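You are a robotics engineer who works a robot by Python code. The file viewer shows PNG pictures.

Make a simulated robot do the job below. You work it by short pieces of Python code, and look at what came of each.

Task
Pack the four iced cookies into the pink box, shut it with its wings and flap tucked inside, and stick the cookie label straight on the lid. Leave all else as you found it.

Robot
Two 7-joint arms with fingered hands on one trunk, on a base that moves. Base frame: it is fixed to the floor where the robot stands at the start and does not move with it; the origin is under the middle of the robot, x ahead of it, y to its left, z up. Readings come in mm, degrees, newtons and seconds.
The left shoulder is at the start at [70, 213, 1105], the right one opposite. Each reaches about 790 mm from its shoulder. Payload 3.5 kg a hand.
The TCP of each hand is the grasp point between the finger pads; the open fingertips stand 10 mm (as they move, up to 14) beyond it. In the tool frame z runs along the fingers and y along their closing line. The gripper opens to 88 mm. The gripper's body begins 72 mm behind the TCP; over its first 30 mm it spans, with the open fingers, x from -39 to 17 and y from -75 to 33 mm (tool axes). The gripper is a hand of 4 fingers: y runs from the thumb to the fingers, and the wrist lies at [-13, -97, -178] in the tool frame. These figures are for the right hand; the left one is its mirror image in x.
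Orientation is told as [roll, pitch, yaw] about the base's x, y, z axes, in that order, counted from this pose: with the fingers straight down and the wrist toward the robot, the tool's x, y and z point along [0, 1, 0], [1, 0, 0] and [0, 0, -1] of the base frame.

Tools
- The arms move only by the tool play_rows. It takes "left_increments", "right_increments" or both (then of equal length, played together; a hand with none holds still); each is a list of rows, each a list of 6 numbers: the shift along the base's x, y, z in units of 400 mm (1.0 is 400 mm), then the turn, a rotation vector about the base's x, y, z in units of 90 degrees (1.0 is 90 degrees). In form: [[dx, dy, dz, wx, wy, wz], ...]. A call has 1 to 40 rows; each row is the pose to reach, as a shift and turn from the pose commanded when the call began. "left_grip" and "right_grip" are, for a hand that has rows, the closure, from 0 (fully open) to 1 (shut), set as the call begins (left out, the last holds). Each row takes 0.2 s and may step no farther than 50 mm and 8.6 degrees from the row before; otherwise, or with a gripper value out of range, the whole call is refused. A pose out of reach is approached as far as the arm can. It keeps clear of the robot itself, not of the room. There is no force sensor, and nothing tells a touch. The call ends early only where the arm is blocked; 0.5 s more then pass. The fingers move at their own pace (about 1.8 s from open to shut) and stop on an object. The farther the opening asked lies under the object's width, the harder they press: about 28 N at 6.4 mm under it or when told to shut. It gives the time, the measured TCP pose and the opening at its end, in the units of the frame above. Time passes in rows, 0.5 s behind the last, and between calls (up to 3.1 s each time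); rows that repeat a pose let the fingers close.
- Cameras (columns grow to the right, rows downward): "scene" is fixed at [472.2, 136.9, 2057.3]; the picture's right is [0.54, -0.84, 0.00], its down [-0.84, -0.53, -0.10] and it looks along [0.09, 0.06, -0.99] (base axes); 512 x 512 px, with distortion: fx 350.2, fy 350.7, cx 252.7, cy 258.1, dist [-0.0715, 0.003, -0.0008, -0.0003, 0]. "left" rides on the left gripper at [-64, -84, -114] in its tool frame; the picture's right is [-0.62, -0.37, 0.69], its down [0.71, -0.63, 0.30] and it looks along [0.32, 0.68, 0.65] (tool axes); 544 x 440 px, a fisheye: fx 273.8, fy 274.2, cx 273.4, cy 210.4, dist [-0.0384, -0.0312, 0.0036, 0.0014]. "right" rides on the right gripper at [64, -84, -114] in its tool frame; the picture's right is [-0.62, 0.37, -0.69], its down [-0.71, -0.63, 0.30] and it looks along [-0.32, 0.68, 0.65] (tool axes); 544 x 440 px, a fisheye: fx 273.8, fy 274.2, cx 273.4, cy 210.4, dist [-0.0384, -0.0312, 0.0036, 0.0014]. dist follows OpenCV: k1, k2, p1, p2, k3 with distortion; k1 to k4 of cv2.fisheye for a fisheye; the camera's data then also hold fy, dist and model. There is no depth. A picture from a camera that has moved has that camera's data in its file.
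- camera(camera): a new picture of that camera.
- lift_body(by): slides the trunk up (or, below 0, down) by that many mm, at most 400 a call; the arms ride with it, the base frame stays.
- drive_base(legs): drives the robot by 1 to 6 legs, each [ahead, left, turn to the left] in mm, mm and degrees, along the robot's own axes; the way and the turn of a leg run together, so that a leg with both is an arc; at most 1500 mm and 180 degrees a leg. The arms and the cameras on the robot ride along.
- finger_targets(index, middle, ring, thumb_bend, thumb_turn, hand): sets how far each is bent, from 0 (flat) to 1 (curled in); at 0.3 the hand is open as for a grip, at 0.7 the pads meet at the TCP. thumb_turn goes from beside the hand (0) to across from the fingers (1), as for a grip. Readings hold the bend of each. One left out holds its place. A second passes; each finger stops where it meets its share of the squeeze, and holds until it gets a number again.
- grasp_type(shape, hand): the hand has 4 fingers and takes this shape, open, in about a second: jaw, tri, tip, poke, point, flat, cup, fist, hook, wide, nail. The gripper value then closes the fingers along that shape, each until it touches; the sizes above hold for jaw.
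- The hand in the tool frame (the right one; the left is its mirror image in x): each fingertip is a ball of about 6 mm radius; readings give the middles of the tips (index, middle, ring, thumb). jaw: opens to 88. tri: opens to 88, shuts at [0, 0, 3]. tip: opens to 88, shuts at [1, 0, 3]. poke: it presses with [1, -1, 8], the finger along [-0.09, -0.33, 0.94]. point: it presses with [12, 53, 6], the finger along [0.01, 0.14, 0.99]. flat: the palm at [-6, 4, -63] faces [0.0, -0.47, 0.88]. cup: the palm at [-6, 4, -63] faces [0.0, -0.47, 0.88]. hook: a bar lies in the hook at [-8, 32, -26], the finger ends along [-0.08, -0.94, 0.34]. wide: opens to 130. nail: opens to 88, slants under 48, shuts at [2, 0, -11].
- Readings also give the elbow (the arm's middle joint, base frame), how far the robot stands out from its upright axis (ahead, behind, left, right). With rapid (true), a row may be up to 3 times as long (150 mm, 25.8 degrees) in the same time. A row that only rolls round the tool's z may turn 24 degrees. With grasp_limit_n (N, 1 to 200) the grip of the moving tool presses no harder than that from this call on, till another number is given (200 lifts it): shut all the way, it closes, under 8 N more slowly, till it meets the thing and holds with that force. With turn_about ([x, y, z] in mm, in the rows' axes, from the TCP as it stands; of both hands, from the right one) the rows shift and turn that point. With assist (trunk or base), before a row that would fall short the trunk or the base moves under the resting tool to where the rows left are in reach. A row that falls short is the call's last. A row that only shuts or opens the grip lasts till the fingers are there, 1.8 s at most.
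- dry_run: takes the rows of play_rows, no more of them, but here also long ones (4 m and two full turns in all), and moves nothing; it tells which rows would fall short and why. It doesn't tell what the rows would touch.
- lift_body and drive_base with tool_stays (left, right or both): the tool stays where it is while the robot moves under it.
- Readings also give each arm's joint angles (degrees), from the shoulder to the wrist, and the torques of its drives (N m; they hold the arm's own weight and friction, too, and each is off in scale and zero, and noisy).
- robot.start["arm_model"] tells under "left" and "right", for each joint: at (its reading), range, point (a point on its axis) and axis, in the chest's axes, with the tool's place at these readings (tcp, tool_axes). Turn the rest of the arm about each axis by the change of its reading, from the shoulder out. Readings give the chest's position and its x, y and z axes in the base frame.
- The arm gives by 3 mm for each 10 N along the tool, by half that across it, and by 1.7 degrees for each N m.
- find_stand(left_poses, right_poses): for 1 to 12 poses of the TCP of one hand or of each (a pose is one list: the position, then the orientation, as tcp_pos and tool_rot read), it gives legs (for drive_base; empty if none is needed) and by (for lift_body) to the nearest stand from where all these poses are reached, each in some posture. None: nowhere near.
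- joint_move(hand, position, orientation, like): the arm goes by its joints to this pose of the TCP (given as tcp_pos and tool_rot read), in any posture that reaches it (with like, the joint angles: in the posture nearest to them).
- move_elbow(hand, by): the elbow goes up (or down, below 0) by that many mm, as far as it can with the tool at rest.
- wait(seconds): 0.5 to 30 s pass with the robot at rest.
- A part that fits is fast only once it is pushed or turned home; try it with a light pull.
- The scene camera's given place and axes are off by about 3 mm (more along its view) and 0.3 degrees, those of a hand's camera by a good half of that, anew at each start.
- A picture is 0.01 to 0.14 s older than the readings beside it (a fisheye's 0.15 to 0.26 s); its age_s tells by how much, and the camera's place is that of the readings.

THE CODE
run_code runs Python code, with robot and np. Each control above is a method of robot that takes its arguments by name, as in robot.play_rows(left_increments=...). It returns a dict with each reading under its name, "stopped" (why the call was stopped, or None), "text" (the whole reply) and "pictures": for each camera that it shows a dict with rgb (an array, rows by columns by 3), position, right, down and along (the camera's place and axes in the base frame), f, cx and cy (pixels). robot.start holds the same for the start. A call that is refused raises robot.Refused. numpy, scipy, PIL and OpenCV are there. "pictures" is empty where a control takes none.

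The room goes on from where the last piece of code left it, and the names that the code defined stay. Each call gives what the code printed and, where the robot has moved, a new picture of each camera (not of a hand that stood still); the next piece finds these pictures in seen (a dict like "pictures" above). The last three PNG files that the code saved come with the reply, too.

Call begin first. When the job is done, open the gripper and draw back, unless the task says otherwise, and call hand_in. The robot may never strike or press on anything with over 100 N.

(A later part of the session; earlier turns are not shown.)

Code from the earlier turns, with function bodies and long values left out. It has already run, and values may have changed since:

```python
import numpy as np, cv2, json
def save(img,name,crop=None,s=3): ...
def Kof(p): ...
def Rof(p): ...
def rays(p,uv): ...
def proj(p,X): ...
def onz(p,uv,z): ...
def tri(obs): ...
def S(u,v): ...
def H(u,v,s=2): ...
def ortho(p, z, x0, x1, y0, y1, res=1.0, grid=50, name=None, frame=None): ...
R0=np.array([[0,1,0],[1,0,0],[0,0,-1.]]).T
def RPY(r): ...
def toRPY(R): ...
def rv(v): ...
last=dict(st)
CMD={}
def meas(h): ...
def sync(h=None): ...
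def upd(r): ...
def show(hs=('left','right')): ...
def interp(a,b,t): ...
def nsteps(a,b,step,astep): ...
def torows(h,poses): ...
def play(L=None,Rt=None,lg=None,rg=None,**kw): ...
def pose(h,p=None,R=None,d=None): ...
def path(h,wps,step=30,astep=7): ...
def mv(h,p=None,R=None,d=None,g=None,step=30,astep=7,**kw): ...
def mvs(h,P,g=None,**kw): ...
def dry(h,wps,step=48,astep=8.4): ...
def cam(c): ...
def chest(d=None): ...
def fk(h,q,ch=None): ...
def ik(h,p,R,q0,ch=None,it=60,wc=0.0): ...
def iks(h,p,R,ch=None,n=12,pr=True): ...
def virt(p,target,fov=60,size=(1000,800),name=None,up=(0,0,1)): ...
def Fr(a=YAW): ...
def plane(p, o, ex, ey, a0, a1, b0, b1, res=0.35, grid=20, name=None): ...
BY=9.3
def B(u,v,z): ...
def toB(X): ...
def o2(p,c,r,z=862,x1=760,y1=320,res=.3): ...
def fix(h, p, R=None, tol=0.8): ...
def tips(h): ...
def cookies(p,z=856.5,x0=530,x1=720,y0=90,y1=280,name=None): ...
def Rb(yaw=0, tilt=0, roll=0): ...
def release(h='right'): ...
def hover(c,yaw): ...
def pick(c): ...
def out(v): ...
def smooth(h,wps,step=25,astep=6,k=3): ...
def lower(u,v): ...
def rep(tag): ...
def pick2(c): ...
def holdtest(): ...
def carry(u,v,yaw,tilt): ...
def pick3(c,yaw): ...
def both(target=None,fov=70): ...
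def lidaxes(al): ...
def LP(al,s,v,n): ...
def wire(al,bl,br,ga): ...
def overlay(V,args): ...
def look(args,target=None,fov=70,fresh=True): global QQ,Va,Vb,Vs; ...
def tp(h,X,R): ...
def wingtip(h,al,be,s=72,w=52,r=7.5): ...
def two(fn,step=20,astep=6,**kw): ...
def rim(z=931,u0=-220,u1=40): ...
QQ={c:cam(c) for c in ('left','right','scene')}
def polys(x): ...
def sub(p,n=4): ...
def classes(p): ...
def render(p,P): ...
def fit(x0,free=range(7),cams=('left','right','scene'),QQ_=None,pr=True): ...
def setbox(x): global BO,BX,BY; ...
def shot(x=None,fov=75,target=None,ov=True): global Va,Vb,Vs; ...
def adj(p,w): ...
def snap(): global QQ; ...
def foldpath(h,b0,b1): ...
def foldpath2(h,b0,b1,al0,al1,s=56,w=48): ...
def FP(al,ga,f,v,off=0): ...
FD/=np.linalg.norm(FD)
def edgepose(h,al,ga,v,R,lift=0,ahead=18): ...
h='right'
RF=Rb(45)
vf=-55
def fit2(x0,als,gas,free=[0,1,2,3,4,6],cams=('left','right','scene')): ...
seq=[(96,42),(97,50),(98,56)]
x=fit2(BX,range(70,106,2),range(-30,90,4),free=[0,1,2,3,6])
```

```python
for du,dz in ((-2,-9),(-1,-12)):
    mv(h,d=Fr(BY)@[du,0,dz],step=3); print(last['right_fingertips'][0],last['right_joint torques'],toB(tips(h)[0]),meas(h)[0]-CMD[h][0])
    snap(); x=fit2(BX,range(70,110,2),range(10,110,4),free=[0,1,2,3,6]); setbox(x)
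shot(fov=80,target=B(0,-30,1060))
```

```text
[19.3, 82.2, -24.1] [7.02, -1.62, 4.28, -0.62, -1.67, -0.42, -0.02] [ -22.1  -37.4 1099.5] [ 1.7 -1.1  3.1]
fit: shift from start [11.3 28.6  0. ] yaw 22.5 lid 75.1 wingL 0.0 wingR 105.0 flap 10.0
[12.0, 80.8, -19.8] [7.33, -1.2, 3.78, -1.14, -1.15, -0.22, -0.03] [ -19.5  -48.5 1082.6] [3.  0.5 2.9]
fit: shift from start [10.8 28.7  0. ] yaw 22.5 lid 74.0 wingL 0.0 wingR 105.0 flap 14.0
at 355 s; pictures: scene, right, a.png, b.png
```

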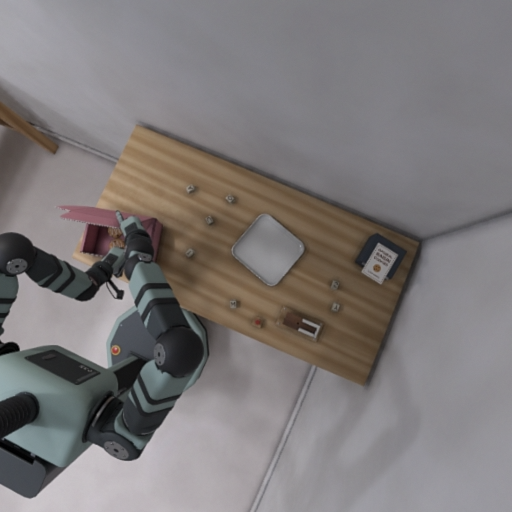

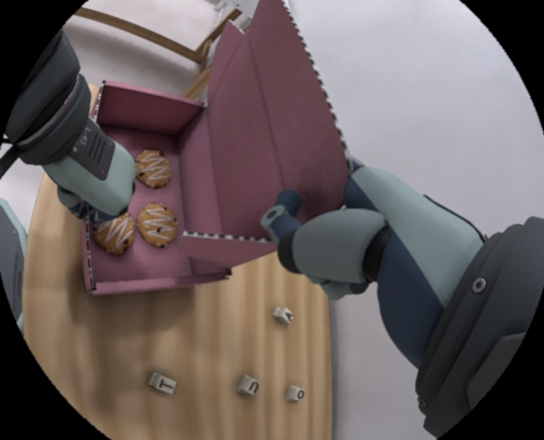

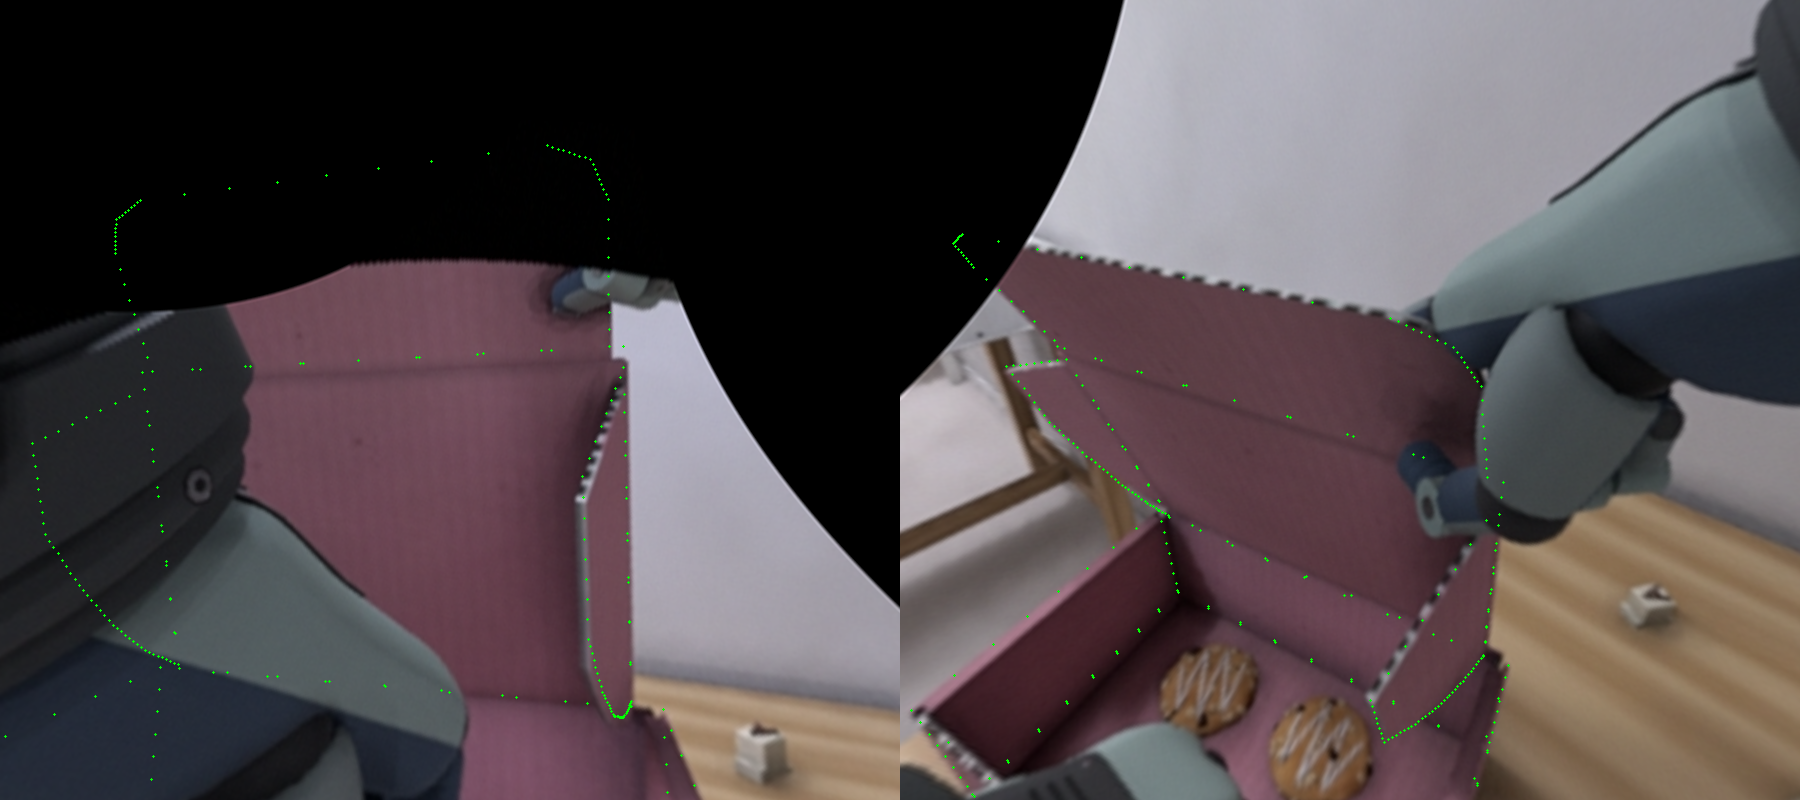

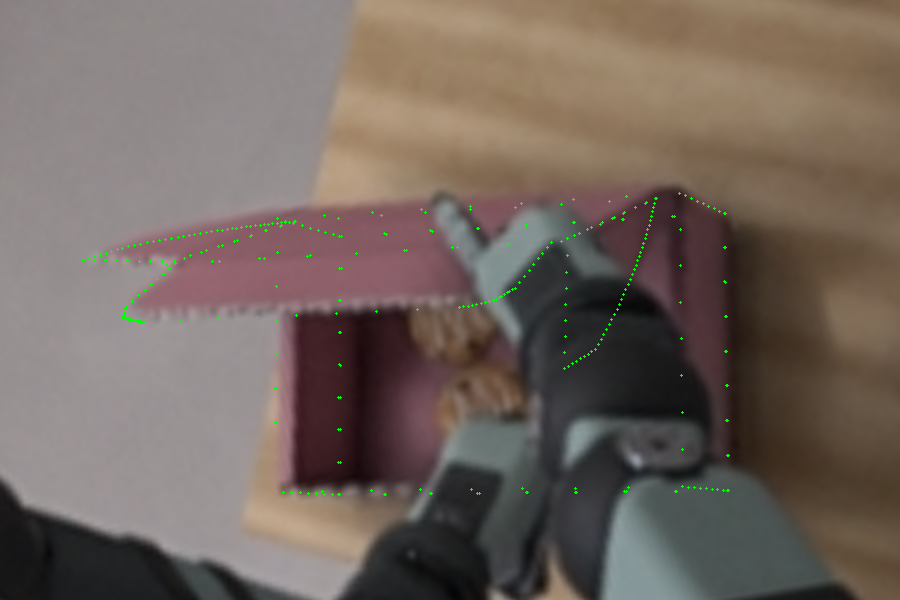

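```python
mvs(h,path(h,[pose(h,d=Fr(BY)@[3,-25,18]),pose(h,d=Fr(BY)@[0,-130,40])],10))
upd(robot.grasp_type(shape='flat',hand='right')); upd(robot.wait(seconds=1)); print(last['right_fingertips'],last['right_bend'])
snap(); x=fit2(BX,range(66,110,2),range(-10,40,4),free=[0,1,2,3,6]); setbox(x)
def Rflat(yaw,pitch=-28,roll=0): return Fr(BY)@rv([0,0,yaw])@rv([0,pitch,0])@rv([roll,0,0])@R0
CP=np.array([-8,36.7,-37.])
def cp(X,R): return np.array(X)-R@CP,R
RP=Rflat(65); print(RP@FD)
E=FP(BX[3],BX[6],71,-15); print(toB(E))
W=[cp(E+Fr(BY)@[0,-170,50],RP),cp(E+[0,0,25],RP)]
r=dry(h,W+[cp(FP(98,100,71,-15),RP)]); iks(h,*W[1],n=3); iks(h,*cp(FP(98,100,71,-15),RP),n=3)
shot(fov=80,target=B(0,-30,1060))
```

```text
[[9.3, 80.9, -21.7], [-8.7, 89.1, -16.5], [-26.6, 82.3, -19.8], [35.0, 48.0, -40.0]] [0.0, 0.0, 0.01, 0.7, 0.0]
fit: shift from start [ 9.3 28.   0. ] yaw 22.5 lid 90.9 wingL 0.0 wingR 105.0 flap 10.9
[ 0.  1. -0.]
[ -10.1  -15.  1145.9]
every row is in reach
right fingertips at the last pose, as now bent (base frame): [[399.0, 663.0, 1080.0], [418.0, 672.0, 1079.0], [436.0, 663.0, 1079.0], [373.0, 626.0, 1081.0]]
  q [ 99.3  20.9  78.2  88.2  15.5 -14.  -86.5] margin 44 elbow [ 342.1  177.1 1287.8]
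  q [110.   17.1  59.5  88.7  -2.2 -15.  -75. ] margin 40 elbow [ 333.7  191.8 1332.6]
  q [101.4  17.9  52.   96.1 -10.6  -4.5 -84. ] margin 41 elbow [ 343.2  187.2 1286.8]
at 361 s; pictures: scene, right, a.png, b.png
```

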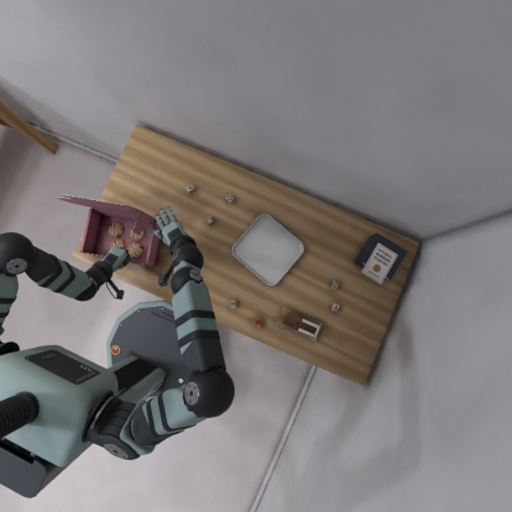

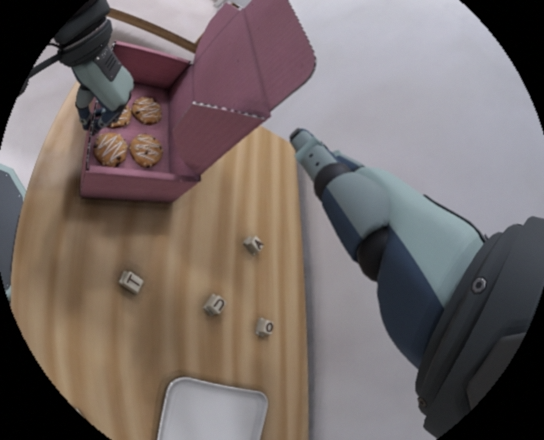

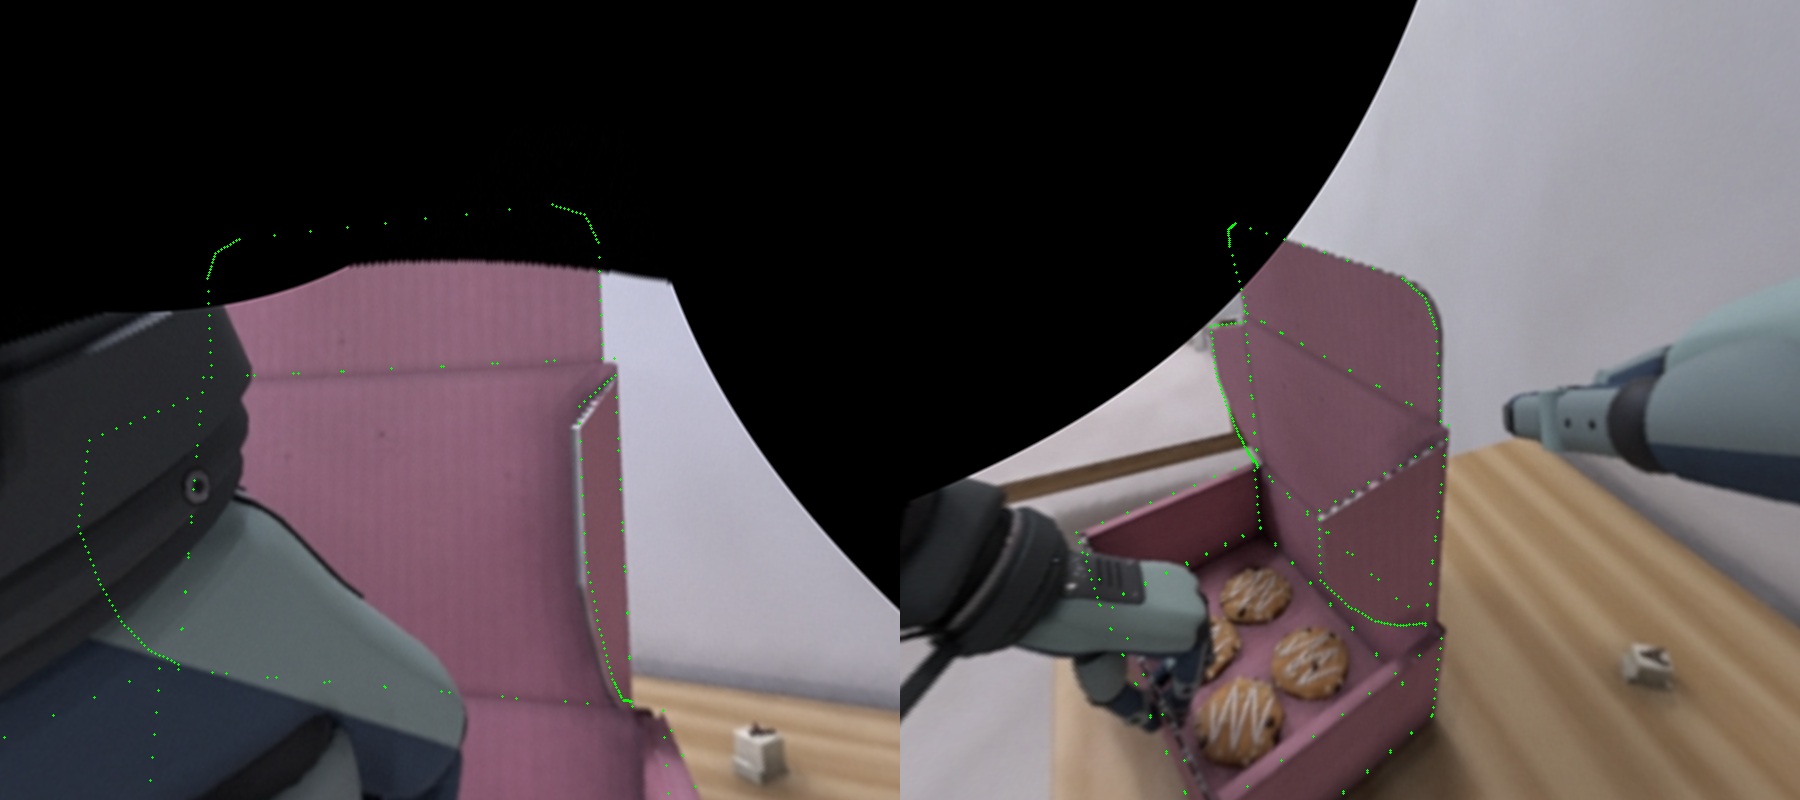

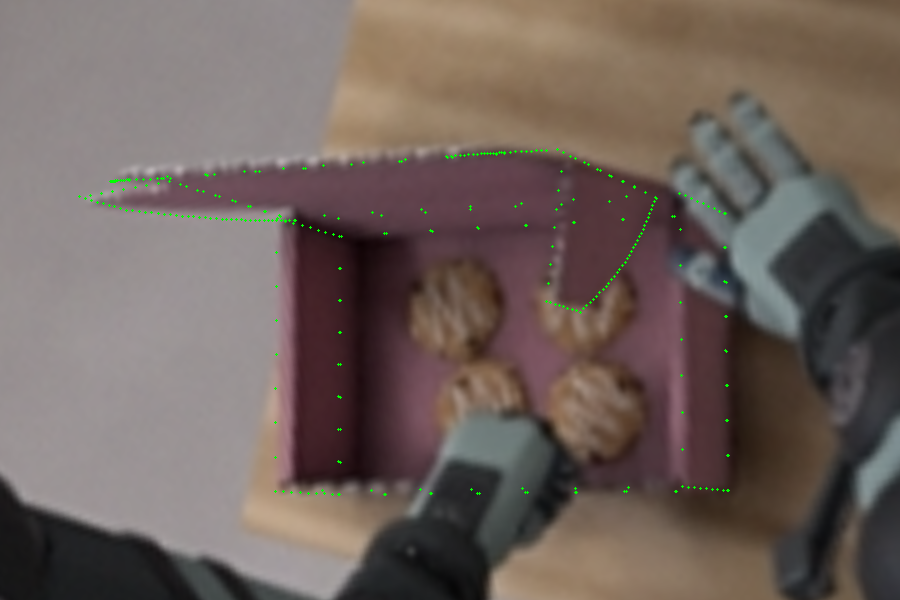

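```python
mvs(h,path(h,W)); mvs(h,path(h,[cp(E+[0,0,8],RP)],8)); show([h])
snap(); x=fit2(BX,range(84,98,1),range(-6,20,2),free=[0,1,2,3,6]); setbox(x); shot(fov=80,target=B(0,-30,1100))
```

```text
right [ 443.9  617.  1106.1] [ -0.2 -27.7  87.4] w 0.1 err [1.4 2.4 2.1] elbow [334.1, 200.0, 1333.5] q [110.2, 16.0, 56.0, 89.1, -5.6, -13.4, -74.6]
fit: shift from start [ 9.3 28.   0. ] yaw 22.3 lid 90.0 wingL 0.0 wingR 105.0 flap 8.0
at 365 s; pictures: scene, right, a.png, b.png
```

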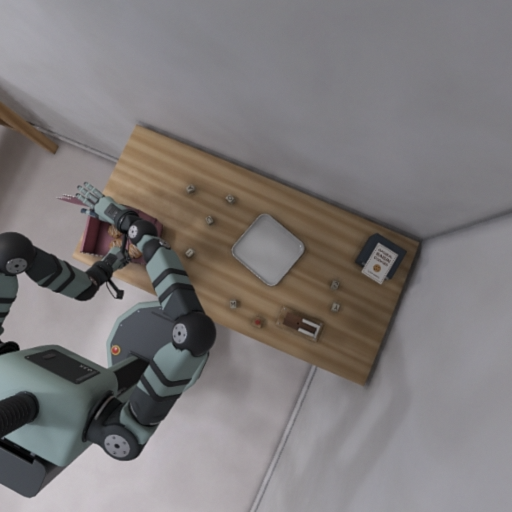

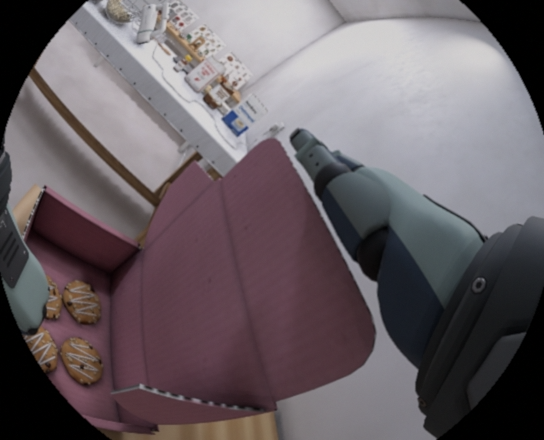

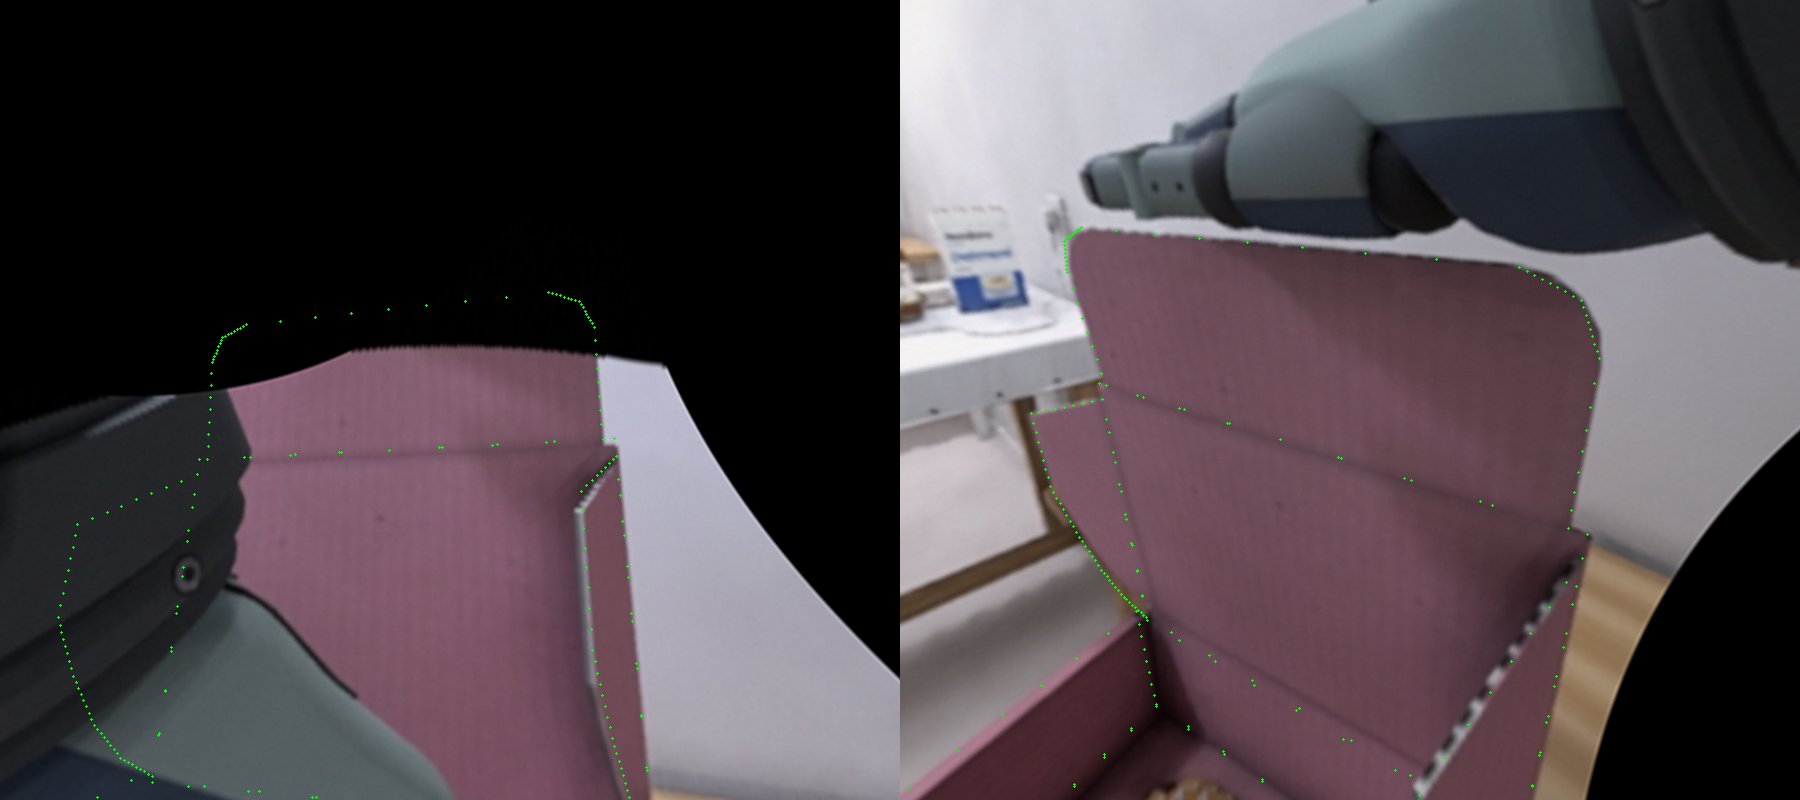

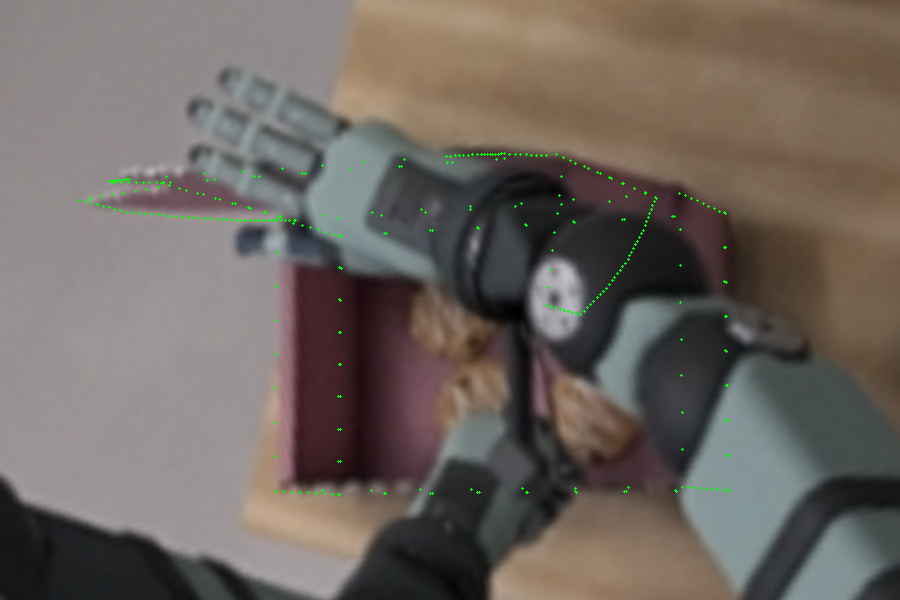

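```python
E=FP(BX[3],BX[6],71,-15)
def D(u,v,z): return Fr(BY)@np.array([u,v,z],float)
mvs(h,path(h,[cp(E+D(0,0,-2),RP),cp(E+D(-8,0,-6),RP),cp(E+D(-14,0,-13),RP)],2.5)); show([h]); print(last['right_joint torques'])
snap(); x=fit2(BX,range(80,106,2),range(-30,60,4),free=[0,1,2,3,6]); setbox(x); shot(fov=80,target=B(0,-30,1100))
```

```text
right [ 430.6  611.9 1086.8] [ -0.2 -28.3  87.4] w 0.1 err [0.9 2.5 3.4] elbow [336.3, 191.5, 1325.7] q [108.7, 17.0, 54.6, 92.6, -7.5, -10.0, -76.7]
[8.25, -0.04, 3.18, -0.74, -0.38, -0.08, -0.05]
fit: shift from start [ 9.  28.6  0. ] yaw 22.5 lid 86.5 wingL 0.0 wingR 105.0 flap 6.0
at 368 s; pictures: scene, right, a.png, b.png
```

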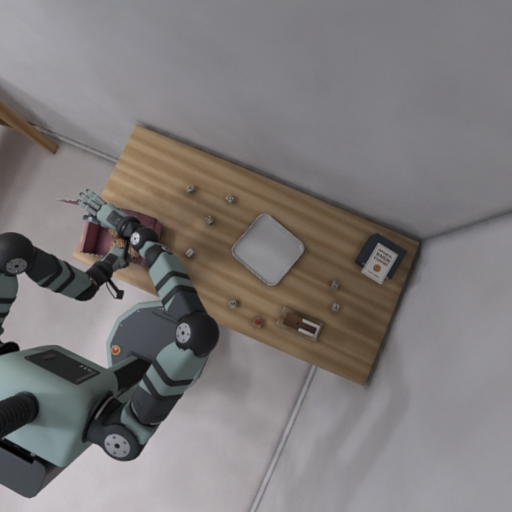

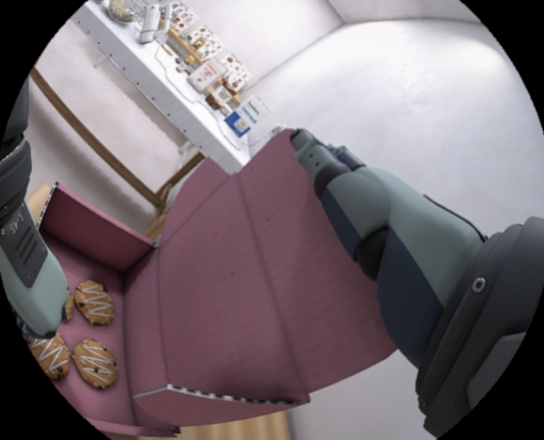

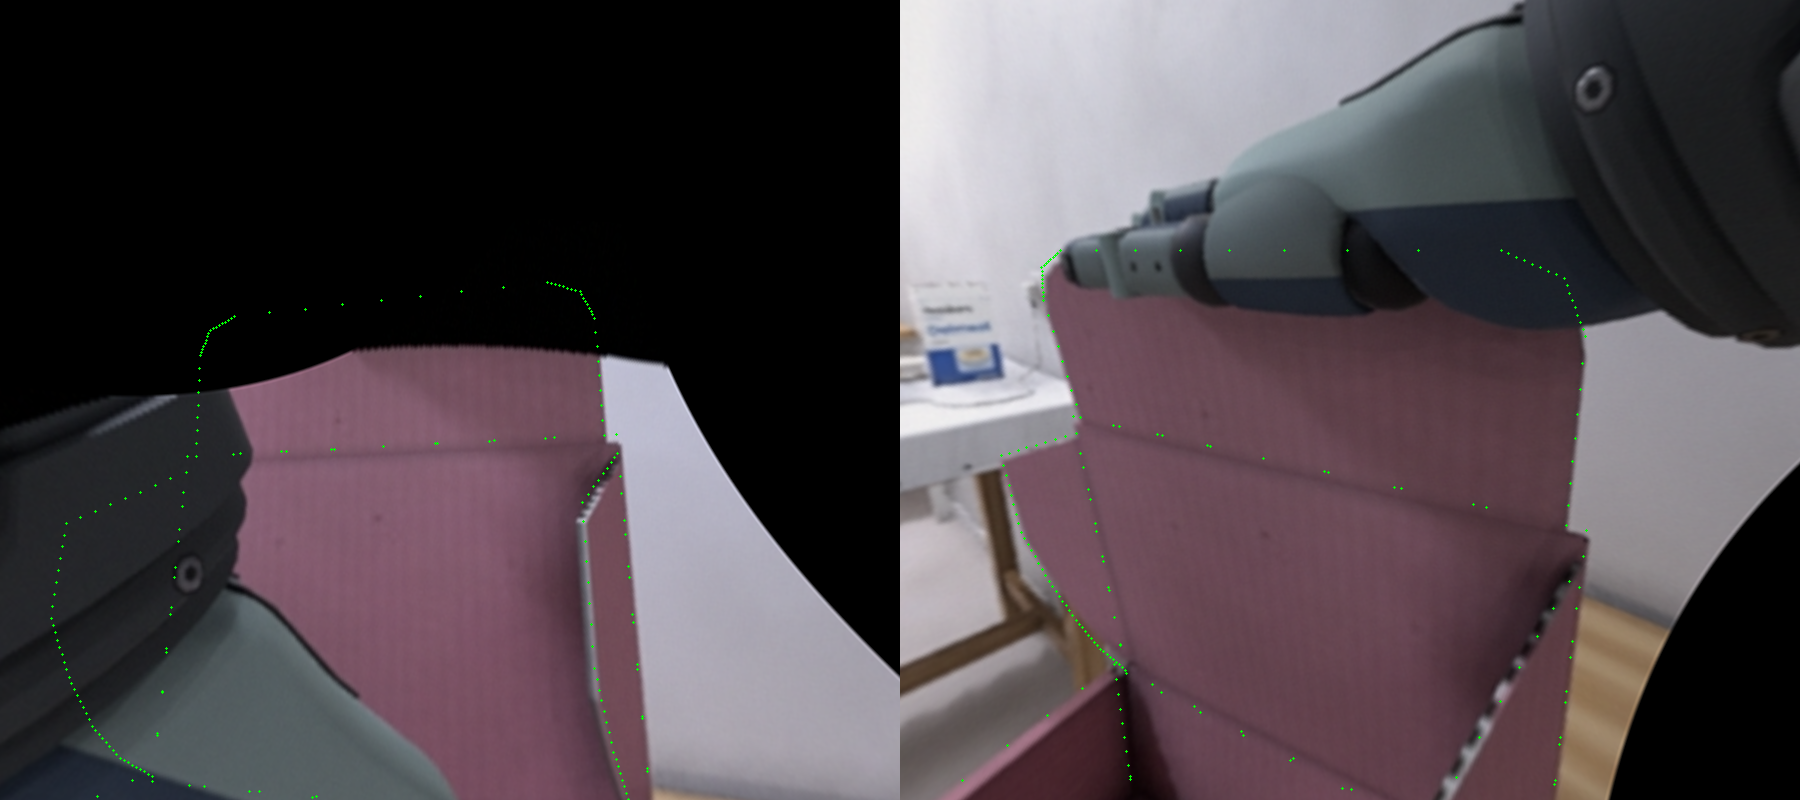

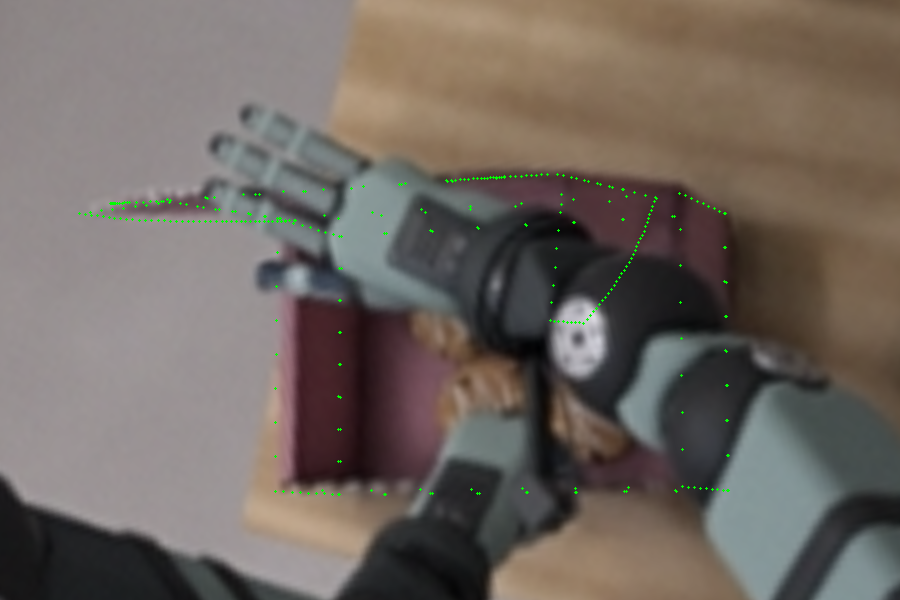

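```python
for du,dz in ((-6,-7),(-5,-7),(-4,-7)):
    mv(h,d=D(du,0,dz),step=2.5); err=meas(h)[0]-CMD[h][0]; print(last['right_fingertips'][:3],last['right_joint torques'],err)
    snap(); x=fit2(BX,range(76,106,2),range(-30,80,4),free=[0,1,2,3,6]); setbox(x)
    if err[2]>11 or BX[6]<-3: break
shot(fov=80,target=B(0,-30,1100))
```

```text
[[10.3, 83.5, -23.7], [-8.7, 89.1, -16.5], [-26.6, 82.3, -19.8]] [6.57, -0.77, 1.46, -0.35, 1.29, -0.02, -0.12] [3.1 2.9 7. ]
fit: shift from start [ 9.3 27.6  0. ] yaw 22.2 lid 84.5 wingL 0.0 wingR 105.0 flap 4.7
[[11.0, 83.1, -24.4], [-8.7, 89.1, -16.5], [-26.6, 82.3, -19.8]] [5.14, -0.29, -0.63, -0.49, 3.18, 0.01, -0.18] [ 1.   2.9 11.2]
fit: shift from start [10.1 27.4  0. ] yaw 22.2 lid 85.5 wingL 0.0 wingR 105.0 flap 12.2
at 370 s; pictures: scene, right, a.png, b.png
```

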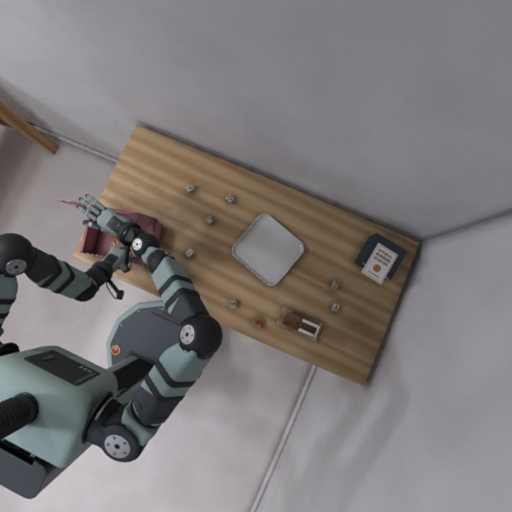

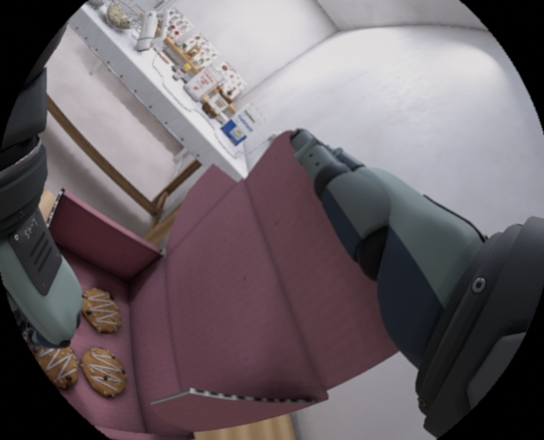

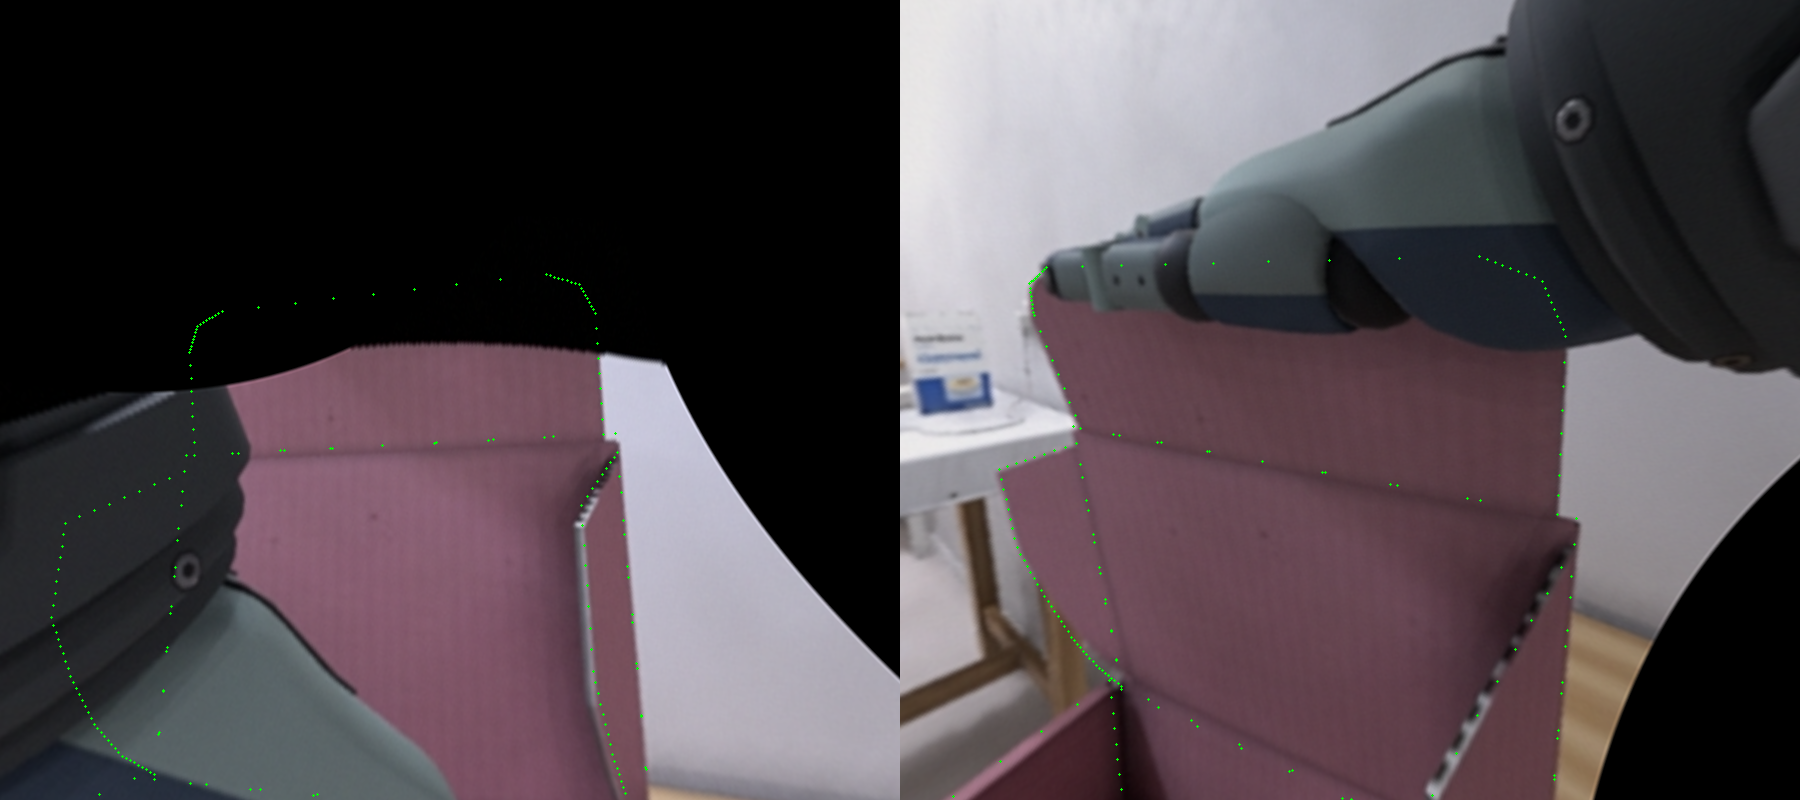

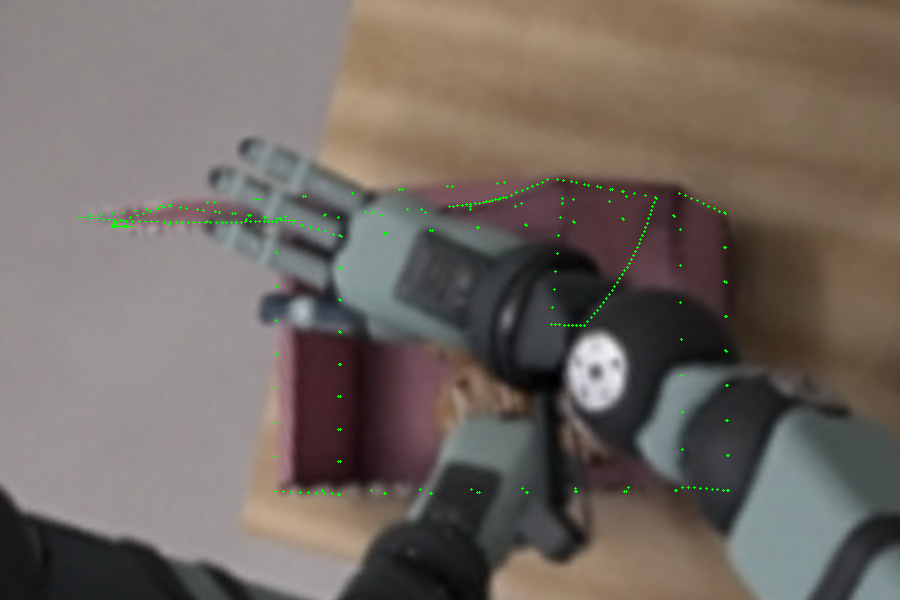

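```python
for du,dz in ((-2,-4),(-2,-5),(-2,-6),(-2,-8)):
    mv(h,d=D(du,0,dz),step=2.5); err=meas(h)[0]-CMD[h][0]; print(last['right_fingertips'][:3],last['right_joint torques'],err)
    snap(); x=fit2(BX,range(76,110,2),range(0,90,4),free=[0,1,2,3,6]); setbox(x)
    if last['right_joint torques'][4]>5.5: break
shot(fov=80,target=B(0,-30,1080))
```

```text
[[11.2, 79.9, -19.1], [-8.0, 91.0, -19.1], [-28.0, 82.1, -20.3]] [5.48, -0.7, -0.25, -0.11, 2.37, -0.13, 0.16] [ 2.5  1.6 11.8]
fit: shift from start [10.1 27.4  0. ] yaw 22.2 lid 84.9 wingL 0.0 wingR 105.0 flap 9.8
[[9.7, 79.1, -18.4], [-9.2, 89.3, -16.4], [-27.4, 81.4, -20.5]] [6.88, -0.67, 1.99, -0.9, 0.73, 0.1, 0.21] [2.1 2.  5.9]
fit: shift from start [ 9.4 28.5  0. ] yaw 22.5 lid 96.0 wingL 0.0 wingR 105.0 flap 47.5
[[11.1, 81.8, -22.4], [-10.5, 87.8, -15.2], [-27.4, 81.4, -20.5]] [7.64, -0.64, 3.03, -1.01, -0.09, 0.16, 0.21] [2.5 2.  5.4]
fit: shift from start [ 9.3 28.   0. ] yaw 22.3 lid 98.9 wingL 0.0 wingR 105.0 flap 58.7
[[10.9, 80.3, -20.0], [-8.9, 90.0, -17.3], [-27.4, 81.4, -20.5]] [8.19, -0.54, 2.87, -0.84, 0.06, 0.34, 0.21] [2.8 1.7 4.7]
fit: shift from start [ 9.8 28.   0. ] yaw 22.3 lid 99.5 wingL 0.0 wingR 105.0 flap 65.8
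at 376 s; pictures: scene, right, a.png, b.png
```

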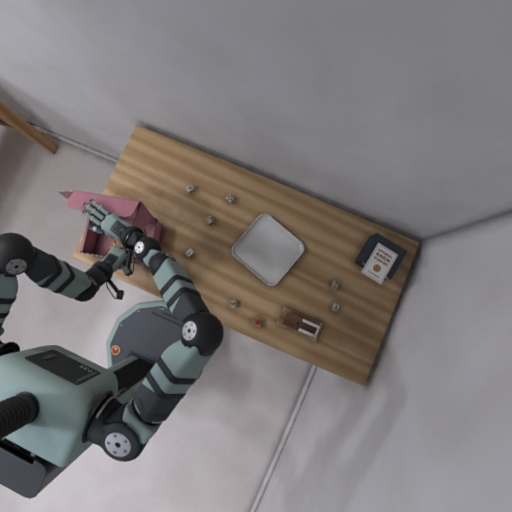

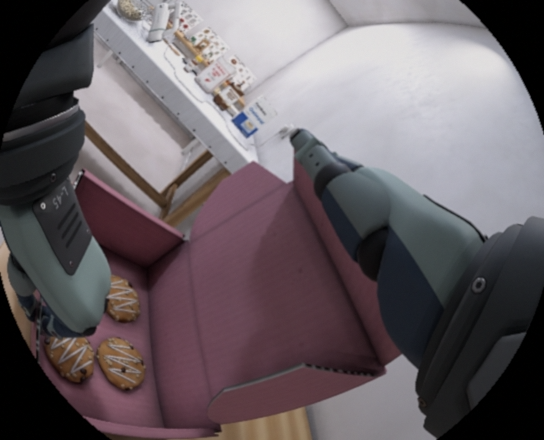

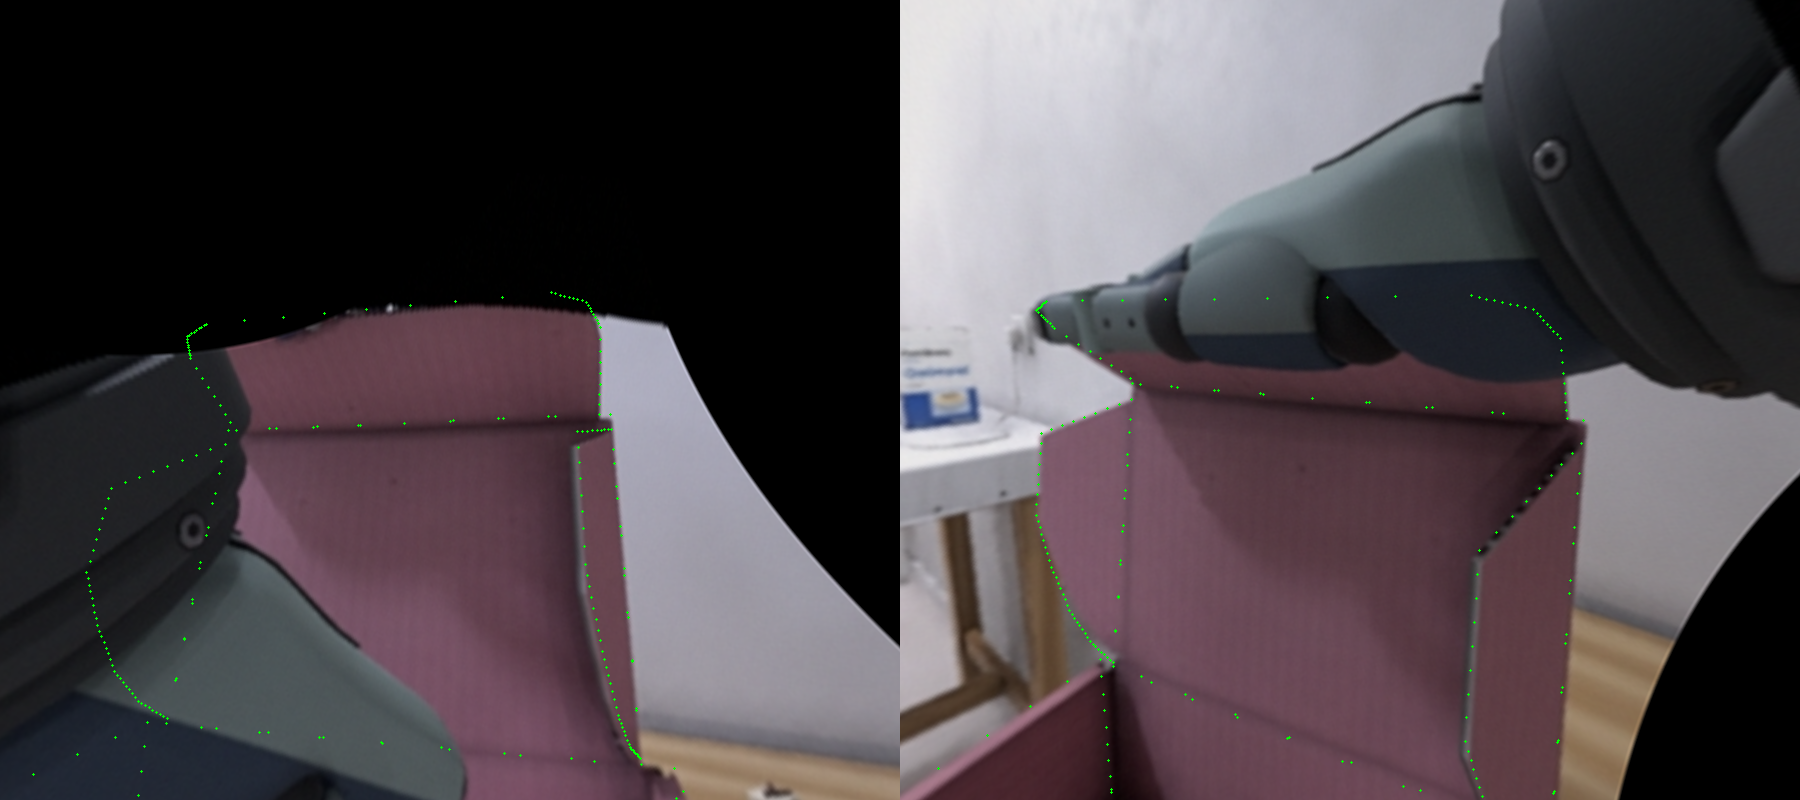

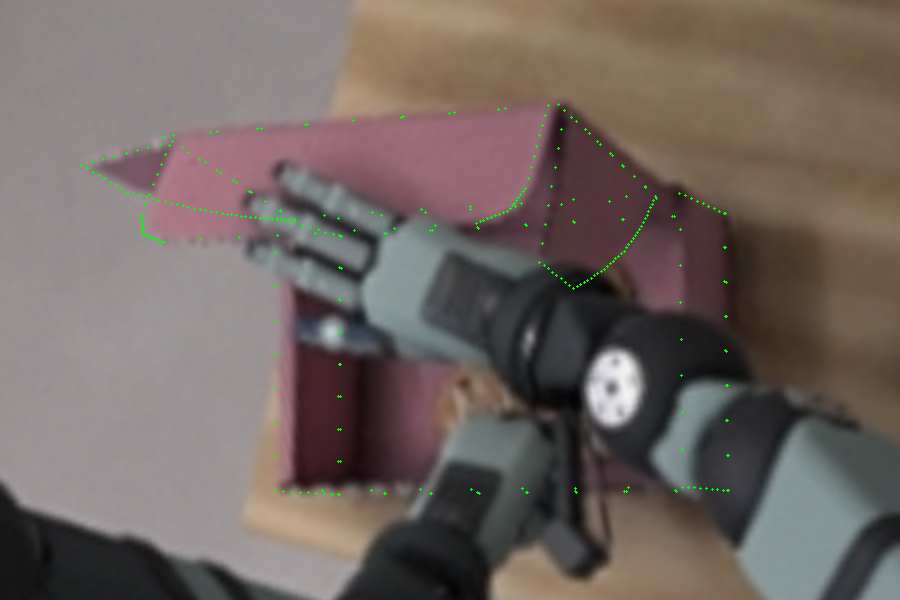

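```python
for du,dz in ((2,-20),(2,-14),(1,-9)):
    mv(h,d=D(du,0,dz),step=4); err=meas(h)[0]-CMD[h][0]; print(last['right_fingertips'][:3],last['right_joint torques'],err)
    snap(); x=fit2(BX,range(90,120,2),range(60,125,3),free=[0,1,2,3,6]); setbox(x)
    if last['right_joint torques'][4]>3 or BX[6]>99: break
shot(fov=80,target=B(0,-30,1050))
```

```text
[[9.8, 80.1, -22.4], [-9.3, 91.8, -20.1], [-28.4, 82.8, -21.8]] [7.8, -0.27, 2.5, -0.49, 0.21, 0.12, 0.22] [1.3 2.2 4.5]
fit: shift from start [ 9.8 28.   0. ] yaw 22.3 lid 104.0 wingL 0.0 wingR 105.0 flap 86.1
[[10.2, 78.0, -18.4], [-9.2, 91.2, -17.9], [-28.4, 82.8, -21.8]] [7.3, -0.61, 2.14, -0.2, 0.67, 0.04, 0.24] [0.5 2.1 5.9]
fit: shift from start [ 9.7 27.5  0. ] yaw 22.3 lid 103.5 wingL 0.0 wingR 105.0 flap 102.0
at 379 s; pictures: scene, right, a.png, b.png
```

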